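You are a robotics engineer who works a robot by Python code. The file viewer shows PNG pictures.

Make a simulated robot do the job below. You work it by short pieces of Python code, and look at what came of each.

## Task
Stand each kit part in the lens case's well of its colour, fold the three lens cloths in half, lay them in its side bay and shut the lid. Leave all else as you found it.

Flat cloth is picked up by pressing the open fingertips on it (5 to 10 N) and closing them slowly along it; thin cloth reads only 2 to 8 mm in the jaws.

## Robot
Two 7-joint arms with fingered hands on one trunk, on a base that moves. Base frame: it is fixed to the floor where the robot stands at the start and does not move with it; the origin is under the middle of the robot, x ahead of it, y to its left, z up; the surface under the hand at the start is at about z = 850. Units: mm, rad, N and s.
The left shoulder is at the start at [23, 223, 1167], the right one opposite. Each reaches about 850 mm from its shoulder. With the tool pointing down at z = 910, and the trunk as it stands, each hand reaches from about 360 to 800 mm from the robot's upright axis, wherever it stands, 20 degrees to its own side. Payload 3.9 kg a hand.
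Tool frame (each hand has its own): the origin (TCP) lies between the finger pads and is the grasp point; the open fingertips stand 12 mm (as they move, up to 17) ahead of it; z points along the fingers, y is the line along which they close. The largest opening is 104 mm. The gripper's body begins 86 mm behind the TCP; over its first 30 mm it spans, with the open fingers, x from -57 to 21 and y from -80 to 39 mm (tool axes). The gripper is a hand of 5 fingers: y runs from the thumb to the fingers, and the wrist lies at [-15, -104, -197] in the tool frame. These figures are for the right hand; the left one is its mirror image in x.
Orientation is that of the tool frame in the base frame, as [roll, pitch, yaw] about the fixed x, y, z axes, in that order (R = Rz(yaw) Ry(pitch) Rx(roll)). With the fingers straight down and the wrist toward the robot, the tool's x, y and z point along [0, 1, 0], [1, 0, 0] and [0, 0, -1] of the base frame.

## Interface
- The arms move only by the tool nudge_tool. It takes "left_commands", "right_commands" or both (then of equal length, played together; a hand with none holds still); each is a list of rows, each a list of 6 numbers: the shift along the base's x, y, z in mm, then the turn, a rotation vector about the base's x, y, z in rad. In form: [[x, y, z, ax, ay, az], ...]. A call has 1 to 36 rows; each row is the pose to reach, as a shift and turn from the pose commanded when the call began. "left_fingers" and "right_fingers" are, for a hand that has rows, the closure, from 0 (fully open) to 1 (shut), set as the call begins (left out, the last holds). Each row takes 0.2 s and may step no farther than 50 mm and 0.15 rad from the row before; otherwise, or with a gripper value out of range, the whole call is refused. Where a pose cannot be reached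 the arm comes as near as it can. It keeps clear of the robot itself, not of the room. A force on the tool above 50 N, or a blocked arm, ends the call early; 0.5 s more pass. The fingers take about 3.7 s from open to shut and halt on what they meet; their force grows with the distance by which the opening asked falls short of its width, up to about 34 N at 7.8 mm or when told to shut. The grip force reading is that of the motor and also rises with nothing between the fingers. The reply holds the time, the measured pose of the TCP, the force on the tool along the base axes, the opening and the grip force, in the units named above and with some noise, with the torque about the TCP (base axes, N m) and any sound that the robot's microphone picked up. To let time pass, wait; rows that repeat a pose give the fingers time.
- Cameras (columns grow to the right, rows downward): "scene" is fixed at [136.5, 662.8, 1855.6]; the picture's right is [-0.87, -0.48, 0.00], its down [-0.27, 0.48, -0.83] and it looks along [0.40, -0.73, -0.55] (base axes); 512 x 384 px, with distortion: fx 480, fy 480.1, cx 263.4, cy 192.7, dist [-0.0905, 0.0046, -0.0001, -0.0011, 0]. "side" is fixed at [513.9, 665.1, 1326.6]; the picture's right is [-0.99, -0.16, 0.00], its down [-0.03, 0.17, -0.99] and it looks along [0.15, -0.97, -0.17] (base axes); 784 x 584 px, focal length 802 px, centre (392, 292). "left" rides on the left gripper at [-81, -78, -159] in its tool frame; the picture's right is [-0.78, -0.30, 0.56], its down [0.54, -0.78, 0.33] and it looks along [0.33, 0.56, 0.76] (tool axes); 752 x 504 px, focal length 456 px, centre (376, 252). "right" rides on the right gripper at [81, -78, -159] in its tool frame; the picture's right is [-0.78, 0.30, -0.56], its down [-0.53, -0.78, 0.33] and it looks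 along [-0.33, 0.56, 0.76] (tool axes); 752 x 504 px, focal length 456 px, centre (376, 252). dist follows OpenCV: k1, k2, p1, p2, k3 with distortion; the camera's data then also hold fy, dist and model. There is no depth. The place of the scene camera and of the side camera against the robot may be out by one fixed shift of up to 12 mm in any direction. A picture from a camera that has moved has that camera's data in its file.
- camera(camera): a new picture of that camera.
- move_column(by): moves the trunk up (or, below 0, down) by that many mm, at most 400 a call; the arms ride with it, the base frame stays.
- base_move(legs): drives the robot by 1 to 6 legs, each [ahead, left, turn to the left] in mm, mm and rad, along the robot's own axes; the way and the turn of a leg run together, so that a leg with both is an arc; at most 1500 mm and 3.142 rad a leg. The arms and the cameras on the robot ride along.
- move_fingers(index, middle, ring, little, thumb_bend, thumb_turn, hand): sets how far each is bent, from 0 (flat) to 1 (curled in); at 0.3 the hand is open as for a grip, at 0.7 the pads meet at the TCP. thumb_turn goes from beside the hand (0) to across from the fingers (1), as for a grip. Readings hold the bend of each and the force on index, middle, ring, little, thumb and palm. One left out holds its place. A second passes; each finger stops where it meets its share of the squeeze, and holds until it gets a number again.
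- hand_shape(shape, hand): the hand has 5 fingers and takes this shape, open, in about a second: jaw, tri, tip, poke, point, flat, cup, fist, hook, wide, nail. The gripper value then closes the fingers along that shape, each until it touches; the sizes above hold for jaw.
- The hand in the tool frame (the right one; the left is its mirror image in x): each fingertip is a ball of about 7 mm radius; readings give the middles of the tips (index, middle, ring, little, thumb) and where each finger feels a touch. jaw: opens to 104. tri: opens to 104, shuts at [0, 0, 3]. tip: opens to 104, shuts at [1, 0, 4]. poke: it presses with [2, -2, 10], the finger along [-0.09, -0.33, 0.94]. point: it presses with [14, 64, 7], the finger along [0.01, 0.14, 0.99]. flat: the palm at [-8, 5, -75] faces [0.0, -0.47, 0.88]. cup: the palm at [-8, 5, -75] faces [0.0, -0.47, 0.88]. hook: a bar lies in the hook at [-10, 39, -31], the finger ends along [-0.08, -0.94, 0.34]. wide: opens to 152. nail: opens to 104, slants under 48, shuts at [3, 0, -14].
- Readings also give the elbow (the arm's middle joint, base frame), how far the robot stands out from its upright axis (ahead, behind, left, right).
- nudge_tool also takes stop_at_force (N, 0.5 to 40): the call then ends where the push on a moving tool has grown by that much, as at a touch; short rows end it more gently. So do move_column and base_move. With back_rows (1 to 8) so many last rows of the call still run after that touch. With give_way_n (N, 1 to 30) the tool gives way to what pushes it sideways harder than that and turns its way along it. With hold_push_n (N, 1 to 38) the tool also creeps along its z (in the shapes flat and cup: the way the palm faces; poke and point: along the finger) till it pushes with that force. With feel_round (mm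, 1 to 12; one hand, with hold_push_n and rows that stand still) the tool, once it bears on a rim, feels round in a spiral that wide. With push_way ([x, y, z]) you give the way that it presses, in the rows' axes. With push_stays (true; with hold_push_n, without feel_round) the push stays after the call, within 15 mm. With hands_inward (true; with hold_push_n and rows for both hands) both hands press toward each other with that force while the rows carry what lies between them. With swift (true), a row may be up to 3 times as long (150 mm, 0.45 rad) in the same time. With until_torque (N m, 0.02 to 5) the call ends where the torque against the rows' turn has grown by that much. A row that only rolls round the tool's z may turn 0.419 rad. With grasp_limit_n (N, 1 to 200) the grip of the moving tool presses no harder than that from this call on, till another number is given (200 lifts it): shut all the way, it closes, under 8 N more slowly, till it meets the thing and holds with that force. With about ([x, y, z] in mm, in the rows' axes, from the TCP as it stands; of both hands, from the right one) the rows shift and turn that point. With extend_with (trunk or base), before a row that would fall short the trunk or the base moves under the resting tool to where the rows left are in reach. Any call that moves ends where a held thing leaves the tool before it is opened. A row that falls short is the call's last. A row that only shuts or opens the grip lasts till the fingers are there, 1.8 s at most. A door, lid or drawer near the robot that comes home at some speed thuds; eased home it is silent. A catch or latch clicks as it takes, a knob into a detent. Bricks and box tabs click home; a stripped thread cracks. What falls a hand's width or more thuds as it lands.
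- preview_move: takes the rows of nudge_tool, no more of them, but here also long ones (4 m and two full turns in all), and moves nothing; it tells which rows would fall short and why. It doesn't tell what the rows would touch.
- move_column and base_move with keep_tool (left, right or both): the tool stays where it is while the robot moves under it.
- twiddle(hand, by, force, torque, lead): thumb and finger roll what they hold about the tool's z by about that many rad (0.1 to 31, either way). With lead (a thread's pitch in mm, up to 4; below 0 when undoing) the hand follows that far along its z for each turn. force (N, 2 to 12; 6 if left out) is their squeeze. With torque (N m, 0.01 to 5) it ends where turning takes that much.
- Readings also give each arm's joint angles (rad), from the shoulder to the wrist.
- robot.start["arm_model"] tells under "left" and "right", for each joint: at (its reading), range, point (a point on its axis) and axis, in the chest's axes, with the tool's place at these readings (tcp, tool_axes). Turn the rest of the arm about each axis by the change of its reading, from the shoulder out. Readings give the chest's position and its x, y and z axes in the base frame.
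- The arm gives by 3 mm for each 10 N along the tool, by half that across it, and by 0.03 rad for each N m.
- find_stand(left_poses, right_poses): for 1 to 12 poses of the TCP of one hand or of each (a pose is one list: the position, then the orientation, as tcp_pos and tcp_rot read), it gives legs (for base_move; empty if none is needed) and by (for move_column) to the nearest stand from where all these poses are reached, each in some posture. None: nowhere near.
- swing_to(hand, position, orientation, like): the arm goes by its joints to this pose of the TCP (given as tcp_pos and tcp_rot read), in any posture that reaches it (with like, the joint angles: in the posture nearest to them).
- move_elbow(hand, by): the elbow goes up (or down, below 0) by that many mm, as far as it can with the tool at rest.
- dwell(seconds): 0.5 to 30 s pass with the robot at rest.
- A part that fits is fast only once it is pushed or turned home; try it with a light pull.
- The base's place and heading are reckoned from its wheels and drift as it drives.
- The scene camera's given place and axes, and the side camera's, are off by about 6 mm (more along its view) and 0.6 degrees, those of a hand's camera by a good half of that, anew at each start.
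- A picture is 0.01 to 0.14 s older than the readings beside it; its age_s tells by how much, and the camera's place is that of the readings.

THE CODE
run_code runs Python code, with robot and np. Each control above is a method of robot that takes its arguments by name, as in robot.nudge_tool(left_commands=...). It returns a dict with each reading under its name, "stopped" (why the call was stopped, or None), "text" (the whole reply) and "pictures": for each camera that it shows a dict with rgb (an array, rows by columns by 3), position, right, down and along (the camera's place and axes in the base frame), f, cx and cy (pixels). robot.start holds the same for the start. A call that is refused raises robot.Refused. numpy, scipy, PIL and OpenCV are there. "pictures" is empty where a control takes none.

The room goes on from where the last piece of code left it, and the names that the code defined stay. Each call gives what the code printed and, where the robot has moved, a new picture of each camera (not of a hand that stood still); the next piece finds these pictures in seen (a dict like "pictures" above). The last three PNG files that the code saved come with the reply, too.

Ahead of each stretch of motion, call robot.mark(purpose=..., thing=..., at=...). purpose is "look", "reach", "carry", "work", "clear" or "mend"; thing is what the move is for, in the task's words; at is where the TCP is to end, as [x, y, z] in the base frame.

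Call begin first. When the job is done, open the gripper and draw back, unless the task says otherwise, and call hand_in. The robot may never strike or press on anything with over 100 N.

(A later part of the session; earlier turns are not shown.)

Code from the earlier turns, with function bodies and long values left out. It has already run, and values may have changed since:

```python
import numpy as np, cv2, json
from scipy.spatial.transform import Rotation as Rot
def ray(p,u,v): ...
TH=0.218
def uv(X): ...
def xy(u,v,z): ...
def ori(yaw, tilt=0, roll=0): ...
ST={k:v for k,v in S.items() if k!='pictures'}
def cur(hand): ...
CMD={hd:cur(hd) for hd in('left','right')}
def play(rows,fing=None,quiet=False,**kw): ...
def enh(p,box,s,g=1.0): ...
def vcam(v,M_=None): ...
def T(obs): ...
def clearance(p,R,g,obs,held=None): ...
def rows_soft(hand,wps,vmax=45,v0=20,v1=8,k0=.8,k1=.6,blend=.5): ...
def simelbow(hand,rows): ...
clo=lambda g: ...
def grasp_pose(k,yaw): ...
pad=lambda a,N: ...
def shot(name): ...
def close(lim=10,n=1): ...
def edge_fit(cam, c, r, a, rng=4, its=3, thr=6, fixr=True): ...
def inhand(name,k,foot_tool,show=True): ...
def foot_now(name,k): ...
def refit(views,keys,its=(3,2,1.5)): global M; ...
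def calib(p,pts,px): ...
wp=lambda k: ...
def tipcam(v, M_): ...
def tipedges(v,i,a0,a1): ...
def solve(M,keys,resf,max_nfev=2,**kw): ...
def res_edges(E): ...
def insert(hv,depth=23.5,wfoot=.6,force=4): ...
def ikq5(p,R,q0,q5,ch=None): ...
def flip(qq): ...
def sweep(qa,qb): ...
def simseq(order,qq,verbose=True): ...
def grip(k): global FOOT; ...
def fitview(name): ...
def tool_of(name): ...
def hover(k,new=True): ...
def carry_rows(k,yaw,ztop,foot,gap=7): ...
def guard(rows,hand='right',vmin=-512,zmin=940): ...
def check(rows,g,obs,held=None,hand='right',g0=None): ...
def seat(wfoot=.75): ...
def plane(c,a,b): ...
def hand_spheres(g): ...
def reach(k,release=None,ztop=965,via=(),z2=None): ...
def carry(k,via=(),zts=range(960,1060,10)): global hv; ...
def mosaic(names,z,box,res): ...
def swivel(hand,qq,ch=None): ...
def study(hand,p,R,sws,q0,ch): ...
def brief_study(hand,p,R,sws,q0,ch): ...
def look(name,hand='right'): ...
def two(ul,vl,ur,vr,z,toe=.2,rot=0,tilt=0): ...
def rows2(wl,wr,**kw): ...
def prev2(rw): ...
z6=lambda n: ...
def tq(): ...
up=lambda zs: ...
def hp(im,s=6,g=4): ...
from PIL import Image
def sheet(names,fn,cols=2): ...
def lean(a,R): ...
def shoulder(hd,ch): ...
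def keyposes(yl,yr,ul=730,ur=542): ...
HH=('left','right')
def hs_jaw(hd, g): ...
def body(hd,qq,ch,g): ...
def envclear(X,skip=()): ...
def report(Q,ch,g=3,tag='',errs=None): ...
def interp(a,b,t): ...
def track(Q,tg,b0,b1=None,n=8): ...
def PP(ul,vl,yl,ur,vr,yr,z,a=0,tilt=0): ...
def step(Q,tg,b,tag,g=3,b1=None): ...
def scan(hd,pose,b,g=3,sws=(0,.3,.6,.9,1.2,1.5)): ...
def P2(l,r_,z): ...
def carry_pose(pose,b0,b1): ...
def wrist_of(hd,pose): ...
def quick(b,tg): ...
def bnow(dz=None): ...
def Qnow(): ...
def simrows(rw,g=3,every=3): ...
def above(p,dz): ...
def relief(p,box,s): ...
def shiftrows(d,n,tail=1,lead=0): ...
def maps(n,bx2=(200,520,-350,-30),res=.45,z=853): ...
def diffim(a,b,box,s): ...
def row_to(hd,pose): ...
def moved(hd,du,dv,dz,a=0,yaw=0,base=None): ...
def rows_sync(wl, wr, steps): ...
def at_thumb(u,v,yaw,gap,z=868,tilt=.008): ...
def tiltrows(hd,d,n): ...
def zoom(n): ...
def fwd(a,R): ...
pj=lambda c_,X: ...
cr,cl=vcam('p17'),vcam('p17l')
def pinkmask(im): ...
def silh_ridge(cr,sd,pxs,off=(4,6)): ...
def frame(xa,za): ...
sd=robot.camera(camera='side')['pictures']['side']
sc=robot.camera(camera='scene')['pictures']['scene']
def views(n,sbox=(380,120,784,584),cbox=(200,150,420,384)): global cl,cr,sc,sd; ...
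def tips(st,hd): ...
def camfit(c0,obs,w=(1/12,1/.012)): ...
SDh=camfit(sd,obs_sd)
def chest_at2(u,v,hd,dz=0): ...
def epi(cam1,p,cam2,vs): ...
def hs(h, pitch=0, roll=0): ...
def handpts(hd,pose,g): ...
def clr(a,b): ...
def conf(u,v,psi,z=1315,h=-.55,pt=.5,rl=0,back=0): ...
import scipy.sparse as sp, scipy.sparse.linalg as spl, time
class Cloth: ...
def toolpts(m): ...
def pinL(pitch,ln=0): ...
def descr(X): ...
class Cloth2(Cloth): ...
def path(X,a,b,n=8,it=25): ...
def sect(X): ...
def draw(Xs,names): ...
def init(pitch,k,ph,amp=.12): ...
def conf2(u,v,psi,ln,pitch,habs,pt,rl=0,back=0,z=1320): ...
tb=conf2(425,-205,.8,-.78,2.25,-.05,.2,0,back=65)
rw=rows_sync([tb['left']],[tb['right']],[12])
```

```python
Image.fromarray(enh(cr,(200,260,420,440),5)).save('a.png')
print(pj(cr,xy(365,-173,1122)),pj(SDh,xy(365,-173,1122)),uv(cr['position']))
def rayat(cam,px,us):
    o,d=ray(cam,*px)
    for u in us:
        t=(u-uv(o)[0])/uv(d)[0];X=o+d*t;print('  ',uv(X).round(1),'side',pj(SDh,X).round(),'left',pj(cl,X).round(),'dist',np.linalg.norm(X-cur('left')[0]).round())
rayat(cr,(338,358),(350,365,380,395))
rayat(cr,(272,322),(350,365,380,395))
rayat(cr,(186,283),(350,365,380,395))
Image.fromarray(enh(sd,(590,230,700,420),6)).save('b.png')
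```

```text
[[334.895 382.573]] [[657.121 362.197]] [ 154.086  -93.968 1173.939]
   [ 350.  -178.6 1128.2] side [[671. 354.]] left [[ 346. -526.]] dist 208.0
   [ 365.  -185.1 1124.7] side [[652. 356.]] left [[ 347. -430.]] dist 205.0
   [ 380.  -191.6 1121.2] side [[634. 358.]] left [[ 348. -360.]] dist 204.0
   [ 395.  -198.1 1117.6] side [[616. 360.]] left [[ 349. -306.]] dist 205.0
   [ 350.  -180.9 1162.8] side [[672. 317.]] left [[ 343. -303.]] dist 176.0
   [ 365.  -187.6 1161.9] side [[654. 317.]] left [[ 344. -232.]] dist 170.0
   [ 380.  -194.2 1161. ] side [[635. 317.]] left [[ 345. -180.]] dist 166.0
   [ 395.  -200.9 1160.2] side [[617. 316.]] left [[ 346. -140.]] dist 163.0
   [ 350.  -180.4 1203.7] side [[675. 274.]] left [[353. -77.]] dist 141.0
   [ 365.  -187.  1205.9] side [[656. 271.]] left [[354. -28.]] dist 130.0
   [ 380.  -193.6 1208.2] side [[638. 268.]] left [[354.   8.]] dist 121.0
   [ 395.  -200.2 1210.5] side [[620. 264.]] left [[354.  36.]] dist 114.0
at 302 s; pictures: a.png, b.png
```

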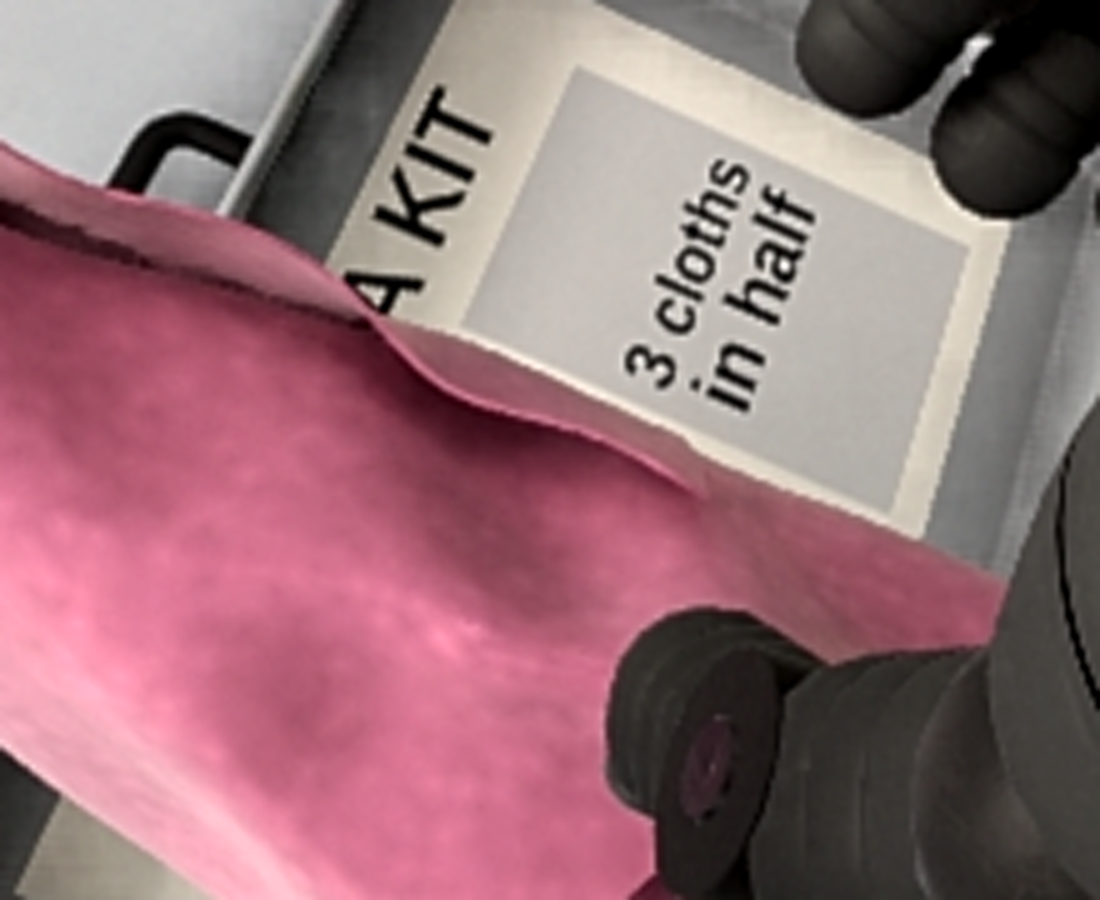

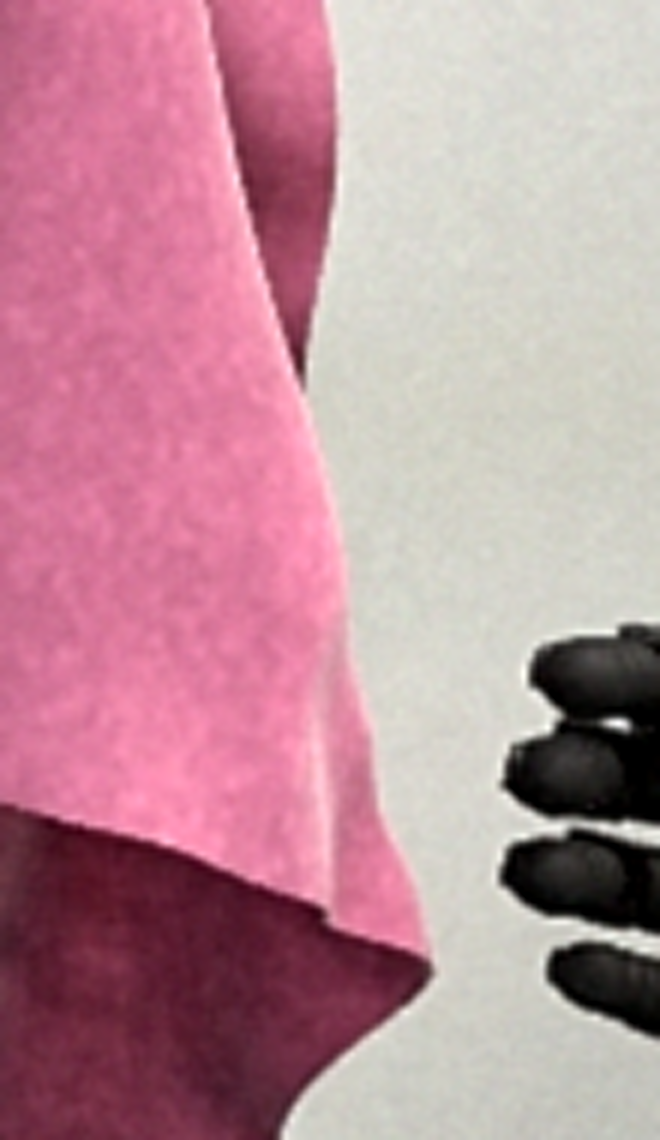

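```python
def conf3(u,v,z,psi,ln,pitch,habs,pt,rl=0,back=0):
    Rz=Rot.from_euler('z',psi).as_matrix();p=xy(u,v,z);R=hs(habs,pt,rl)
    g=xy(-30,18,-197)+(xy(-14,30,-184)-xy(-30,18,-197))*(-ln/.85)
    return {'left':(p,Rz@lean(ln,fwd(pitch,ori(TH-1.57)))),'right':(p+Rz@g-R[:,2]*back,R)}
for ln,psi in((-.3,.6),(-.15,.5),(0,.45)):
  for (u,v,z) in((425,-205,1320),(425,-205,1400)):
    for habs,pt,rl in((-.05,.3,0),(-.05,.3,-.25),(-.05,.42,0),(.1,.42,-.15)):
        tg=conf3(u,v,z,psi,ln,2.15,habs,pt,rl);Q,E=track(Qnow(),tg,bnow(),n=5)
        B_={hd:body(hd,Q[hd],None,46 if hd=='right' else 3) for hd in HH}
        tb=conf3(u,v,z,psi,ln,2.15,habs,pt,rl,back=60)
        a=robot.preview_move(left_commands=[row_to('left',tb['left']).tolist(),row_to('left',tg['left']).tolist()],right_commands=[row_to('right',tb['right']).tolist(),row_to('right',tg['right']).tolist()])
        print(ln,psi,z,habs,pt,rl,'self %.0f %d %d'%clr(B_['left'][0],B_['right'][0]),'Lq6 %.1f'%Q['left'][5],'R',Q['right'].round(1),a['text'].split('\n')[0][:130])
```

```text
-0.3 0.6 1320 -0.05 0.3 0 self 22 36 36 Lq6 -1.7 R [ 0.6 -0.  -0.9  1.6 -1.1 -0.9  3. ] every row is in reach
-0.3 0.6 1320 -0.05 0.3 -0.25 self 38 36 36 Lq6 -1.7 R [ 0.5 -0.1 -0.8  1.5 -1.5 -0.7  3. ] every row is in reach
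-0.3 0.6 1320 -0.05 0.42 0 self 30 36 36 Lq6 -1.7 R [ 0.3 -0.4 -0.4  1.6 -1.6 -0.4  3. ] right hand would fall short: row 1, 2 (row 1: joint 7 at its end (1 is at the shoulder); short by 6.0 mm and 0.035 rad; another po
-0.3 0.6 1320 0.1 0.42 -0.15 self 34 36 36 Lq6 -1.7 R [ 0.3 -0.3 -0.4  1.6 -1.6 -0.2  3. ] right hand would fall short: row 1, 2 (row 1: joint 7 at its end (1 is at the shoulder); short by 9.0 mm and 0.07 rad; the last po
-0.3 0.6 1400 -0.05 0.3 0 self 22 36 36 Lq6 -1.7 R [ 0.8  0.  -1.   1.7 -0.8 -1.1  2.9] every row is in reach
-0.3 0.6 1400 -0.05 0.3 -0.25 self 38 36 36 Lq6 -1.7 R [ 0.9  0.1 -1.   1.6 -1.  -1.1  2.9] every row is in reach
-0.3 0.6 1400 -0.05 0.42 0 self 34 36 36 Lq6 -1.7 R [ 0.7 -0.  -0.9  1.6 -1.  -1.   3. ] every row is in reach
-0.3 0.6 1400 0.1 0.42 -0.15 self 41 36 36 Lq6 -1.7 R [ 0.7 -0.  -0.8  1.6 -1.1 -0.7  3. ] every row is in reach
-0.15 0.5 1320 -0.05 0.3 0 self 28 36 31 Lq6 -1.8 R [ 0.6 -0.  -0.9  1.6 -1.1 -0.9  3. ] every row is in reach
-0.15 0.5 1320 -0.05 0.3 -0.25 self 29 36 30 Lq6 -1.8 R [ 0.5 -0.1 -0.7  1.5 -1.5 -0.7  3. ] every row is in reach
-0.15 0.5 1320 -0.05 0.42 0 self 33 36 31 Lq6 -1.8 R [ 0.3 -0.4 -0.4  1.6 -1.6 -0.4  3. ] right hand would fall short: row 1, 2 (row 1: joint 7 at its end (1 is at the shoulder); short by 7.0 mm and 0.052 rad; another po
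-0.15 0.5 1320 0.1 0.42 -0.15 self 32 35 36 Lq6 -1.8 R [ 0.3 -0.3 -0.4  1.6 -1.6 -0.2  3. ] right hand would fall short: row 1, 2 (row 1: joint 7 at its end (1 is at the shoulder); short by 10.0 mm and 0.07 rad; the last p
-0.15 0.5 1400 -0.05 0.3 0 self 21 38 36 Lq6 -1.7 R [ 0.8  0.  -1.   1.7 -0.8 -1.1  2.9] every row is in reach
-0.15 0.5 1400 -0.05 0.3 -0.25 self 30 36 30 Lq6 -1.7 R [ 0.9  0.1 -1.   1.6 -1.  -1.1  2.9] every row is in reach
-0.15 0.5 1400 -0.05 0.42 0 self 40 36 31 Lq6 -1.7 R [ 0.7 -0.  -0.9  1.6 -1.1 -0.9  3. ] every row is in reach
-0.15 0.5 1400 0.1 0.42 -0.15 self 46 36 36 Lq6 -1.7 R [ 0.7 -0.  -0.8  1.6 -1.1 -0.7  3. ] every row is in reach
0 0.45 1320 -0.05 0.3 0 self 15 36 30 Lq6 -1.8 R [ 0.6 -0.  -0.9  1.6 -1.1 -0.9  3. ] every row is in reach
0 0.45 1320 -0.05 0.3 -0.25 self 13 36 30 Lq6 -1.8 R [ 0.5 -0.1 -0.7  1.5 -1.5 -0.7  3. ] every row is in reach
0 0.45 1320 -0.05 0.42 0 self 18 36 19 Lq6 -1.8 R [ 0.3 -0.4 -0.4  1.6 -1.6 -0.4  3. ] right hand would fall short: row 1, 2 (row 1: joint 7 at its end (1 is at the shoulder); short by 7.0 mm and 0.052 rad; another po
0 0.45 1320 0.1 0.42 -0.15 self 16 36 19 Lq6 -1.8 R [ 0.3 -0.3 -0.4  1.6 -1.6 -0.2  3. ] right hand would fall short: row 1, 2 (row 1: joint 7 at its end (1 is at the shoulder); short by 11.0 mm and 0.087 rad; the last 
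0 0.45 1400 -0.05 0.3 0 self 10 38 36 Lq6 -1.7 R [ 0.8  0.1 -1.   1.7 -0.8 -1.1  2.9] every row is in reach
0 0.45 1400 -0.05 0.3 -0.25 self 14 36 30 Lq6 -1.7 R [ 0.9  0.1 -1.1  1.6 -1.  -1.1  2.9] every row is in reach
0 0.45 1400 -0.05 0.42 0 self 25 36 30 Lq6 -1.7 R [ 0.7 -0.  -0.9  1.6 -1.1 -0.9  3. ] every row is in reach
0 0.45 1400 0.1 0.42 -0.15 self 30 36 19 Lq6 -1.7 R [ 0.7 -0.  -0.8  1.6 -1.1 -0.7  3. ] every row is in reach
at 302 s; pictures: scene, side
```

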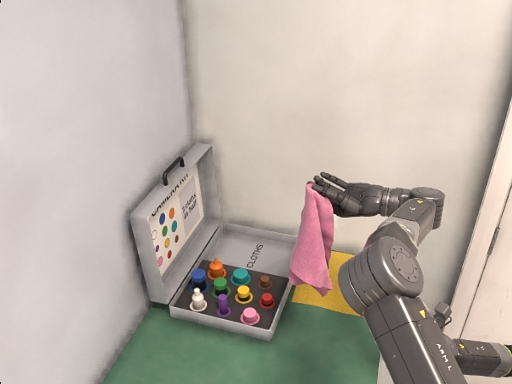

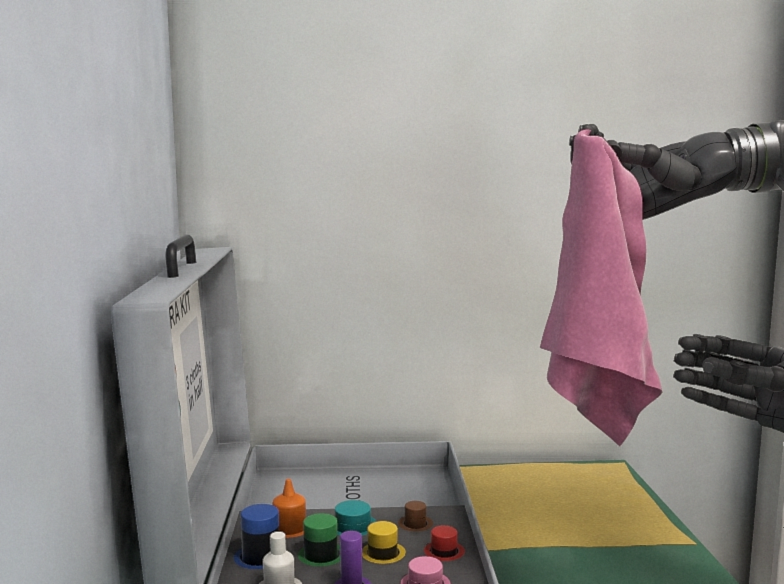

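```python
tb=conf3(440,-205,1350,.5,-.2,2.15,-.05,.3,-.1,back=75)
print(uv(tb['right'][0]).round())
rw=rows_sync([tb['left']],[tb['right']],[10])
simrows(rw,46,2)
```

```text
[ 335. -196. 1134.]
left max step 5.0 0.094
right max step 4.0 0.021
row2 self 77 (36,36)
      l [ 2.1  -0.03 -2.03  1.28  0.72 -1.73 -0.68] sw2.24 el [ 274.   78. 1372.] hand 285cab#35 arm 336table#8 err 0
      r [ 0.63  0.2  -1.07  1.94 -0.9  -1.19  2.87] sw0.69 el [-114. -198.  958.] hand 256near#12 arm 188table#0 err 0
row4 self 79 (36,36)
      l [ 2.11 -0.   -2.04  1.34  0.62 -1.7  -0.55] sw2.25 el [ 281.   86. 1373.] hand 296cab#35 arm 336table#8 err 0
      r [ 0.64  0.2  -1.07  1.9  -0.94 -1.17  2.91] sw0.70 el [-112. -199.  960.] hand 255near#12 arm 182table#0 err 0
row6 self 64 (36,17)
      l [ 2.11  0.03 -2.07  1.39  0.49 -1.68 -0.39] sw2.25 el [ 289.   94. 1373.] hand 307rwall#14 arm 336table#8 err 0
      r [ 0.65  0.2  -1.07  1.86 -0.99 -1.15  2.95] sw0.71 el [-109. -201.  962.] hand 254near#12 arm 175table#0 err 0
row8 self 49 (36,17)
      l [ 2.1   0.05 -2.09  1.42  0.37 -1.68 -0.25] sw2.26 el [ 295.   98. 1370.] hand 308rwall#14 arm 336table#8 err 0
      r [ 0.66  0.2  -1.07  1.83 -1.03 -1.13  2.99] sw0.72 el [-107. -202.  964.] hand 253near#12 arm 169table#0 err 0
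row10 self 43 (36,17)
      l [ 2.1   0.06 -2.1   1.42  0.32 -1.68 -0.2 ] sw2.26 el [ 297.   99. 1369.] hand 309rwall#14 arm 336table#8 err 0
      r [ 0.66  0.19 -1.07  1.81 -1.05 -1.12  3.  ] sw0.71 el [-106. -201.  964.] hand 252near#12 arm 166table#0 err 0
every row is in reach
left fingertips at the last pose, as now bent (base frame): [[478.0, -100.0, 1346.0], [481.0, -113.0, 1363.0], [466.0, -118.0, 1373.0], [454.0, -132.0, 1378.0], [474.0, -110.0, 1355.0]]
right fingertips at the last pose, as now bent (base frame): [[376.0, -147.0, 1144.0], [381.0, -148.0, 1128.0], [382.0, -150.0, 1112.0], [376.0, -154.0, 1093.0], [368.0, -88.0, 1132.0]]
at 302 s; pictures: scene, side
```

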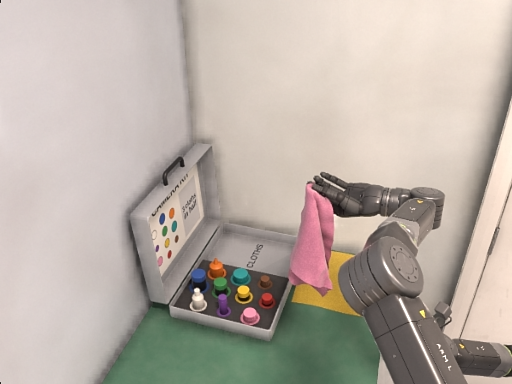

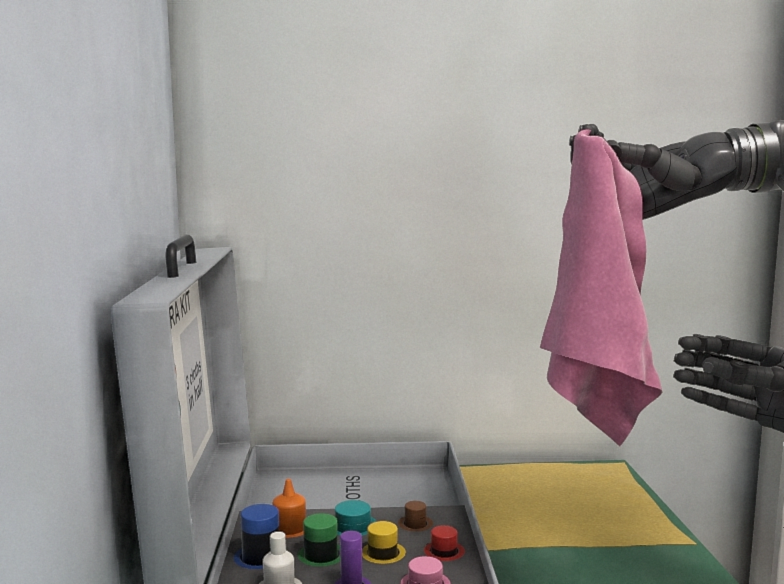

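```python
robot.mark(purpose='reach',thing='second corner of the pink lens cloth',at=tb['right'][0].tolist())
r=play(rw)
def views2(n):
    global sd,sc,cr,cl
    time.sleep(1.5)
    look(n,'right');look(n+'l','left');cr,cl=vcam(n),vcam(n+'l')
    sd=robot.camera(camera='side')['pictures']['side'];sc=robot.camera(camera='scene')['pictures']['scene']
views2('n5')
Image.fromarray(enh(cr,(150,220,450,470),4)).save('a.png');Image.fromarray(enh(sd,(500,200,720,460),4)).save('b.png')
```

```text
[304.5] left uv[ 441.1 -204.3 1350.4] err[1.  0.9 0.4] 0.004 F[-0.7, 0.5, -1.1] gap 0.0 gf 34.1 ff[0.0, 0.1, 0.0, 0.0, 0.0, 0.0] elbow[ 307.  103. 1358.] q[2.054, 0.091, -2.035, 1.429, 0.25, -1.693, -0.253]
[304.5] right uv[ 335.7 -195.4 1134.7] err[0.2 0.3 0.8] 0.007 F[-2.9, -2.0, -0.2] gap 45.6 gf 0.0 ff[0.0, 0.0, 0.0, 0.1, 0.0, 0.0] elbow[-106. -199.  964.] q[0.658, 0.188, -1.066, 1.817, -1.051, -1.124, 2.99]
    left joints allow a turn about the tool's z of: [1.222, -1.222] | right joints allow a turn about the tool's z of: [1.92, -4.712] | stops so far: 4
at 306 s; pictures: scene, right, left, side, a.png, b.png
```

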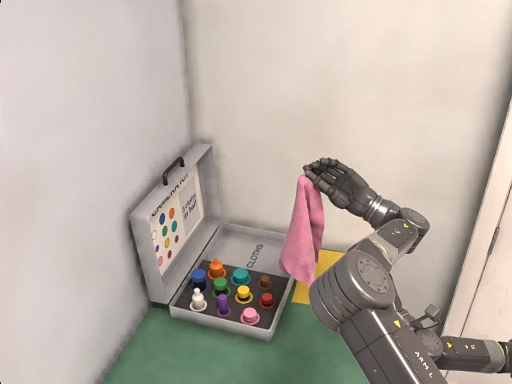

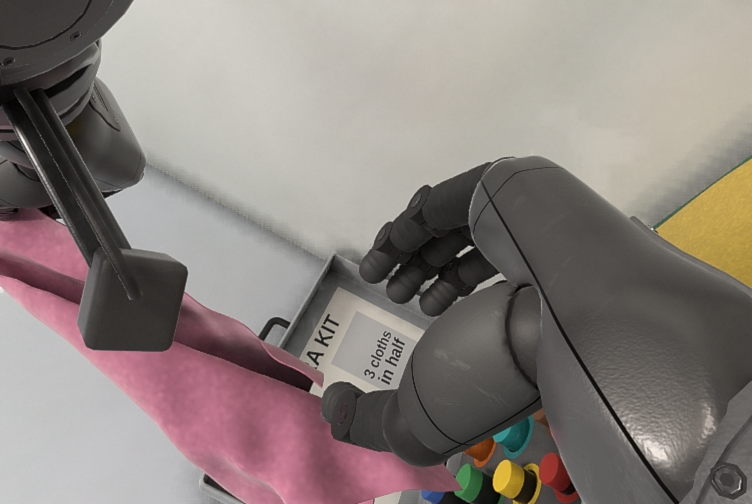

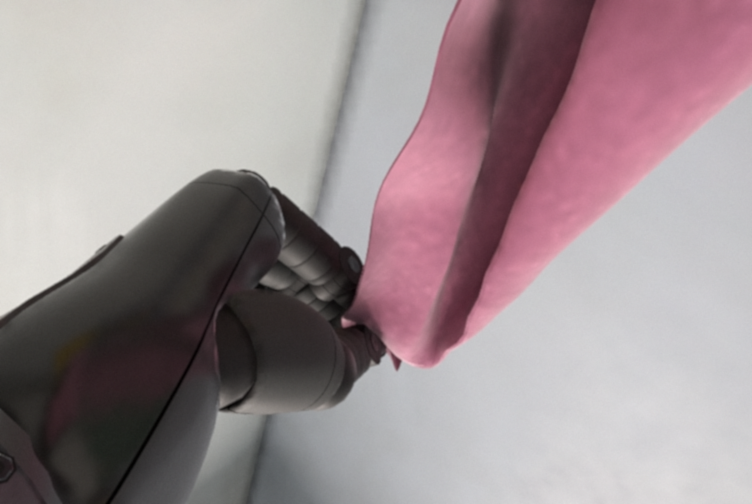

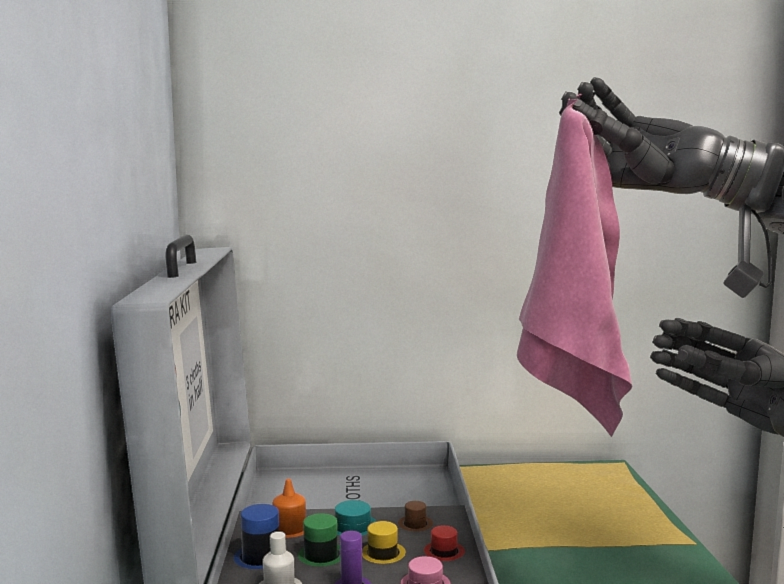

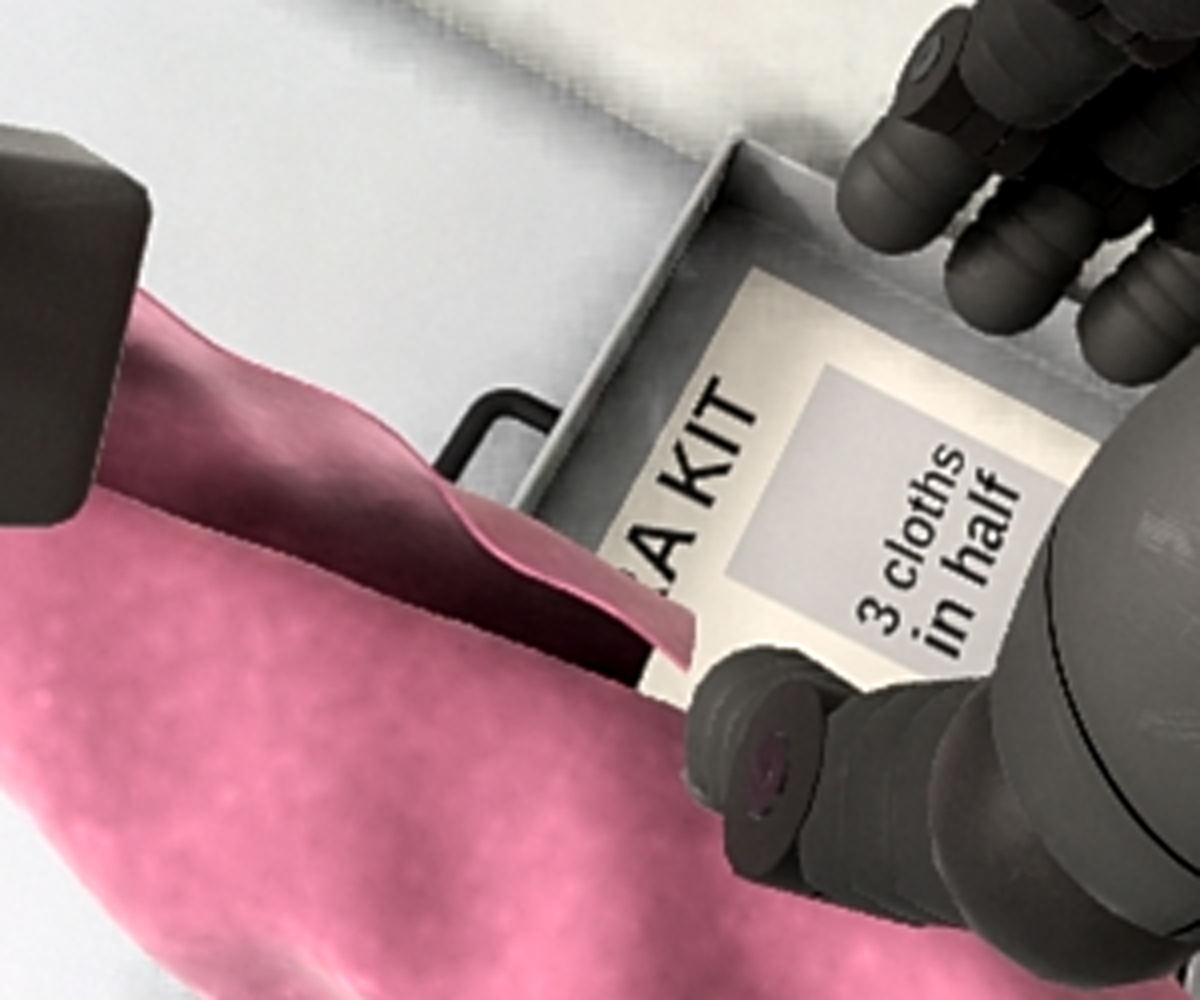

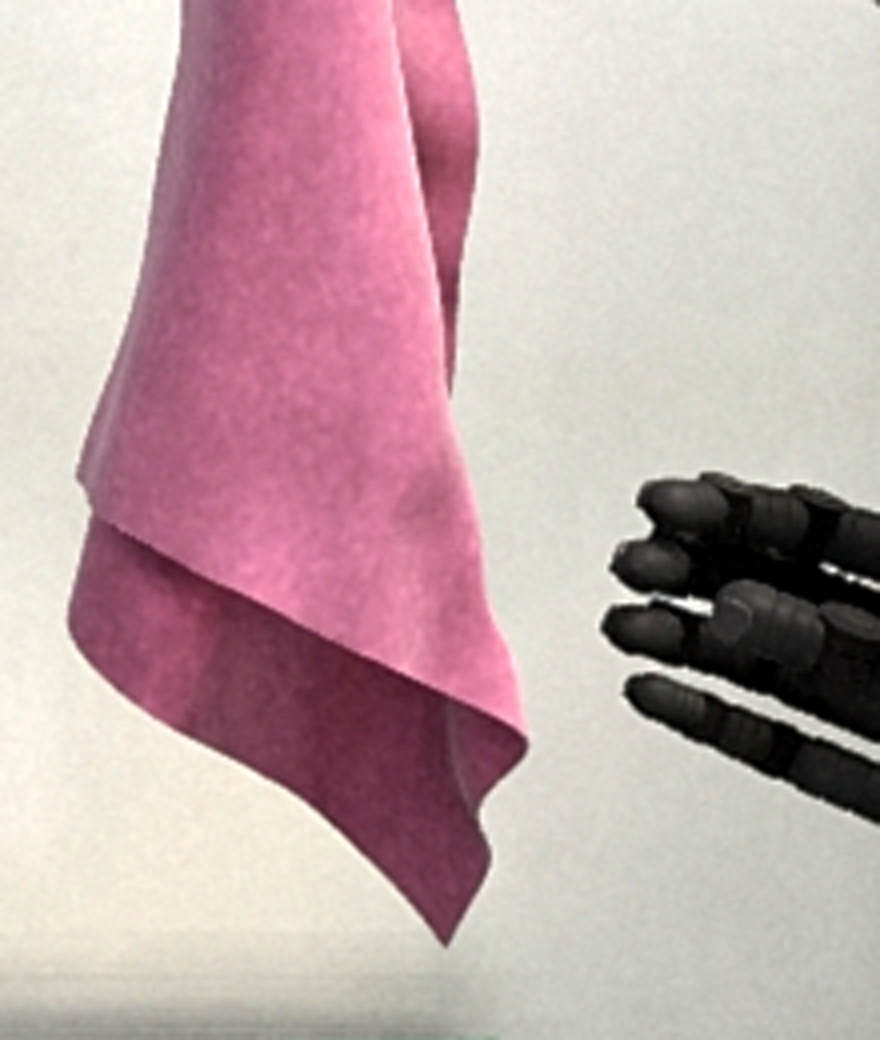

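```python
print(uv(cr['position']))
for px in((322,387),(300,371),(272,357),(255,334),(200,308)):
    print(px);rayat(cr,px,(385,400,415))
print('tube sil');rayat(cr,(290,385),(400,420,440,460))
print('fold');rayat(cr,(323,374),(440,460,480))
print(uv(tips(ST,'right')).round())
```

```text
[ 169.591 -100.201 1159.591]
(322, 387)
   [ 385.  -186.3 1140.3] side [[632. 340.]] left [[ 1222. -1833.]] dist 218.0
   [ 400.  -192.3 1139. ] side [[614. 340.]] left [[  981. -1194.]] dist 216.0
   [ 415.  -198.3 1137.6] side [[597. 340.]] left [[ 869. -898.]] dist 214.0
(300, 371)
   [ 385.  -188.1 1153.4] side [[632. 326.]] left [[  910. -1113.]] dist 205.0
   [ 400.  -194.2 1153. ] side [[614. 325.]] left [[ 798. -790.]] dist 202.0
   [ 415.  -200.3 1152.5] side [[597. 325.]] left [[ 739. -618.]] dist 200.0
(272, 357)
   [ 385.  -187.6 1168.6] side [[633. 310.]] left [[ 744. -664.]] dist 191.0
   [ 400.  -193.7 1169.2] side [[615. 309.]] left [[ 687. -493.]] dist 186.0
   [ 415.  -199.8 1169.8] side [[598. 307.]] left [[ 654. -393.]] dist 183.0
(255, 334)
   [ 385.  -193.8 1181.5] side [[631. 296.]] left [[ 591. -414.]] dist 178.0
   [ 400.  -200.3 1183.1] side [[614. 293.]] left [[ 571. -316.]] dist 172.0
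   [ 415.  -206.8 1184.6] side [[596. 290.]] left [[ 558. -254.]] dist 168.0
(200, 308)
   [ 385.  -192.1 1210.8] side [[634. 265.]] left [[488. -79.]] dist 151.0
   [ 400.  -198.5 1214.4] side [[616. 261.]] left [[486. -48.]] dist 142.0
   [ 415.  -204.9 1218. ] side [[598. 256.]] left [[485. -27.]] dist 135.0
tube sil
   [ 400.  -185.3 1154.1] side [[617. 326.]] left [[ 900. -796.]] dist 201.0
   [ 420.  -192.7 1153.6] side [[594. 325.]] left [[ 799. -570.]] dist 198.0
   [ 440.  -200.  1153.1] side [[571. 325.]] left [[ 744. -449.]] dist 197.0
   [ 460.  -207.4 1152.7] side [[548. 324.]] left [[ 709. -372.]] dist 199.0
fold
   [ 440.  -215.8 1138.4] side [[566. 336.]] left [[ 708. -602.]] dist 212.0
   [ 460.  -224.4 1136.8] side [[544. 336.]] left [[ 677. -503.]] dist 215.0
   [ 480.  -233.  1135.2] side [[522. 336.]] left [[ 656. -436.]] dist 221.0
[[ 335. -224. 1145.]
 [ 340. -226. 1128.]
 [ 340. -230. 1112.]
 [ 334. -232. 1093.]
 [ 341. -165. 1133.]]
at 306 s; pictures: none, as the robot has not moved
```

```python
Rr=CMD['right'][1]
rw={'right':rows_soft('right',[(xy(378,-198,1155),Rr,15),(xy(417,-217,1157),Rr)],vmax=16,v0=10,v1=5,k1=.3)}
print(len(rw['right']));simrows(rw,32,3)
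a=robot.preview_move(right_commands=rw['right'].tolist())
if 'every row' in a['text']:
    r=play(rw,{'right':clo(32)})
    views2('n6')
    Image.fromarray(enh(cr,(230,220,480,430),4)).save('a.png');Image.fromarray(enh(sd,(500,200,720,460),4)).save('b.png')
```

```text
8
row2 self 40 (36,18)
      l [ 2.05  0.09 -2.04  1.43  0.25 -1.69 -0.25] sw2.18 el [ 308.  103. 1357.] hand 315rwall#14 arm 336table#8 err 0
      r [ 0.71  0.14 -1.05  1.74 -1.03 -1.1   3.  ] sw0.71 el [ -83. -197.  973.] hand 246near#12 arm 165table#0 err 0
row5 self 36 (36,36)
      l [ 2.05  0.09 -2.04  1.43  0.25 -1.69 -0.25] sw2.18 el [ 308.  103. 1357.] hand 315rwall#14 arm 336table#8 err 0
      r [ 0.75  0.04 -0.98  1.58 -1.04 -1.01  3.  ] sw0.65 el [ -54. -182.  981.] hand 235near#12 arm 161table#0 err 0
row8 self 16 (36,36)
      l [ 2.05  0.09 -2.04  1.43  0.25 -1.69 -0.25] sw2.18 el [ 308.  103. 1357.] hand 315rwall#14 arm 336table#8 err 0
      r [ 0.74 -0.03 -0.9   1.49 -1.1  -0.91  3.  ] sw0.55 el [ -41. -164.  980.] hand 228near#12 arm 155table#1 err 0
every row is in reach
right fingertips at the last pose, as now bent (base frame): [[460.0, -150.0, 1167.0], [465.0, -151.0, 1151.0], [466.0, -154.0, 1135.0], [460.0, -157.0, 1116.0], [452.0, -91.0, 1155.0]]
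[308.6] right uv[ 417.1 -216.5 1157.5] err[0.  0.5 0.5] 0.007 F[-3.1, -2.1, -0.1] gap 31.2 gf 0.2 ff[0.1, 0.1, 0.1, 0.0, 0.1, 0.1] elbow[ -40. -168.  984.] q[0.754, -0.019, -0.923, 1.494, -1.079, -0.944, 3.002]
    right joints allow a turn about the tool's z of: [1.92, -0.175] | stops so far: 4
at 309 s; pictures: scene, right, side, a.png, b.png
```

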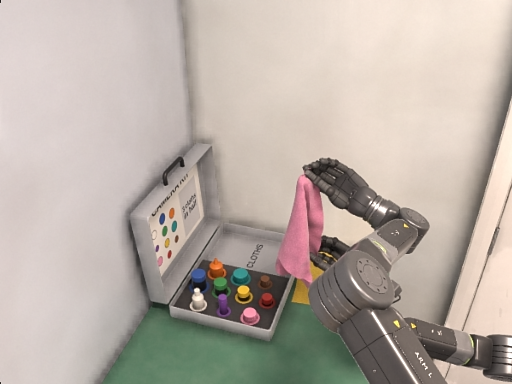

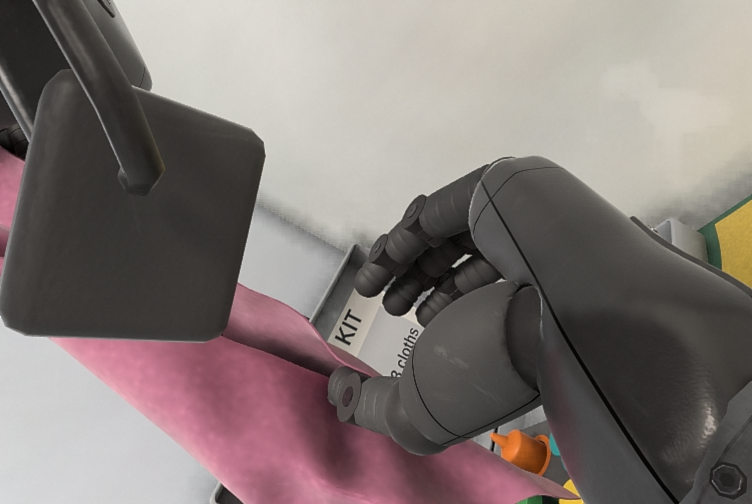

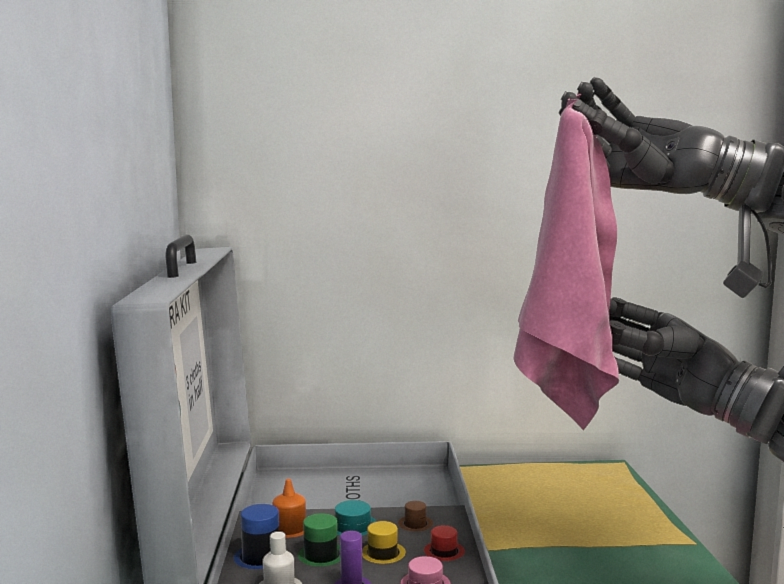

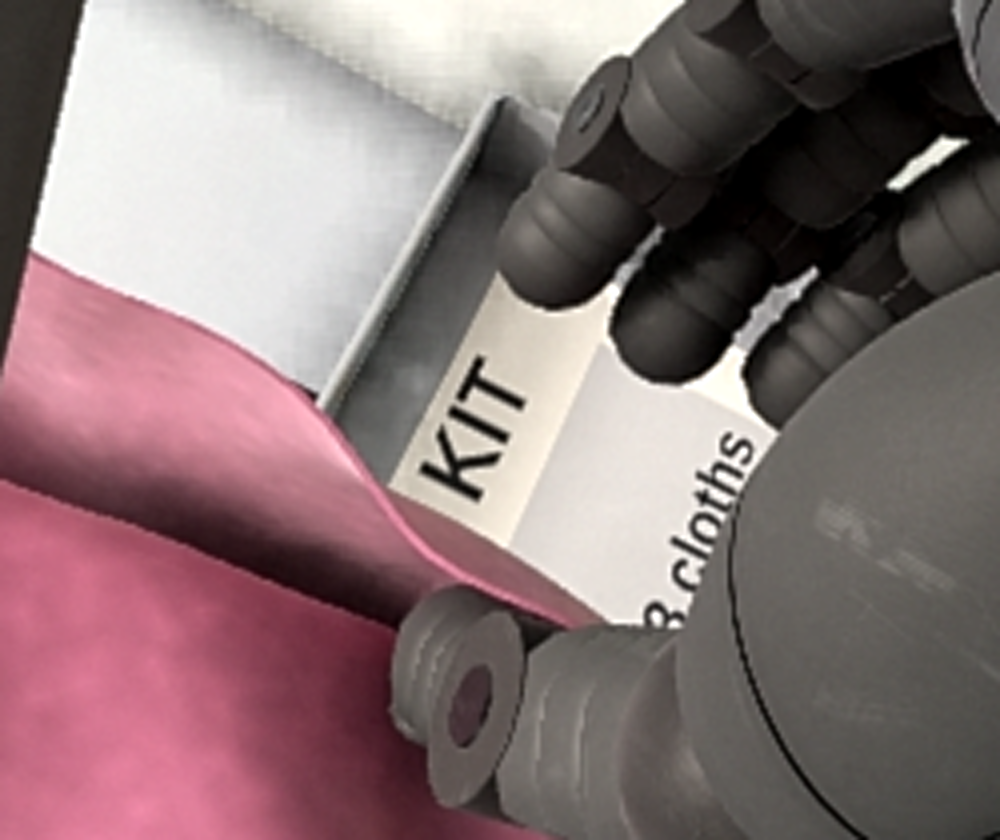

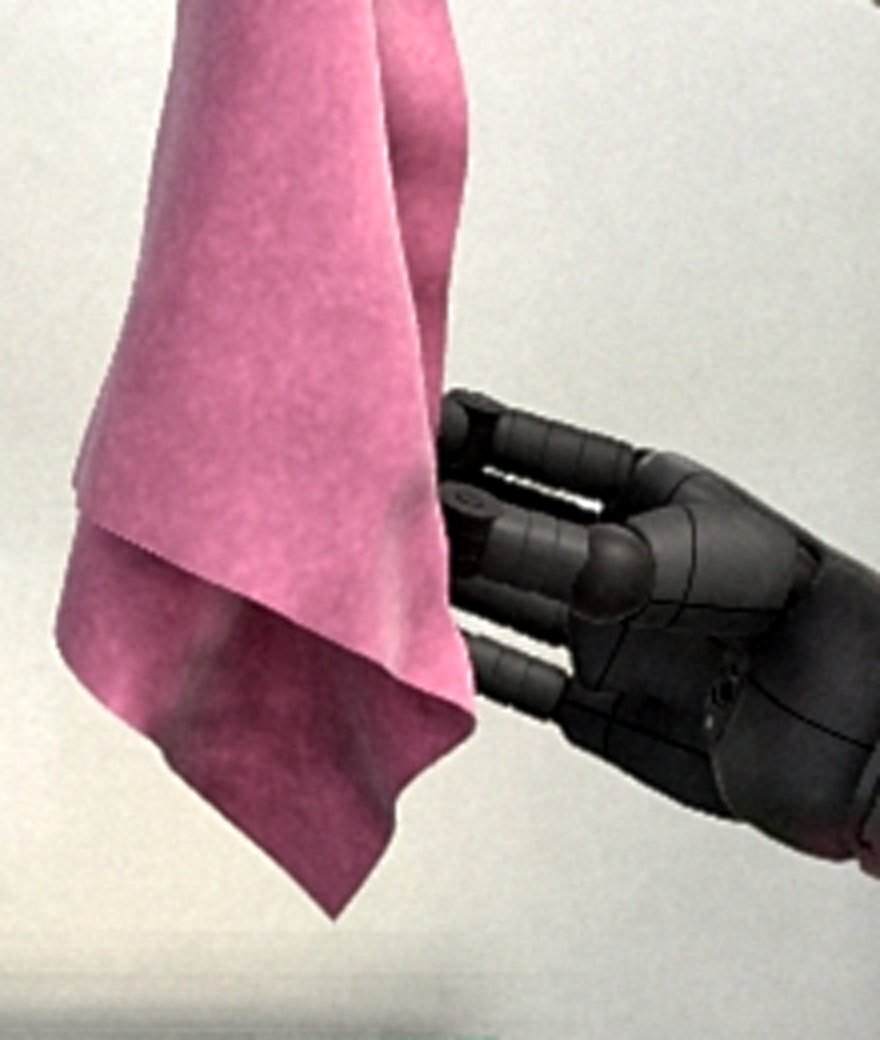

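```python
d=xy(421,-208,1157)-CMD['right'][0]
rw={'right':np.array([np.r_[d*t,0,0,0] for t in (.2,.4,.6,.8,1,1,1,1)])}
r=play(rw,{'right':1.0})
views2('n7')
Image.fromarray(enh(cr,(230,220,480,430),4)).save('a.png');Image.fromarray(enh(sd,(500,200,720,460),4)).save('b.png')
```

```text
[310.7] right uv[ 420.9 -207.6 1157.8] err[-0.2  0.3  0.8] 0.007 F[-3.4, -1.3, -0.1] gap 0.0 gf 34.1 ff[0.0, 0.0, 0.0, 0.0, 0.0, 0.0] elbow[ -36. -163.  984.] q[0.752, -0.042, -0.93, 1.482, -1.091, -0.953, 2.998]
    left_mean force: [-0.71, 0.34, -1.11] | right_mean force: [-2.94, -2.15, -0.12] | right joints allow a turn about the tool's z of: [1.92, -0.175] | stops so far: 4
at 312 s; pictures: scene, right, side, a.png, b.png
```

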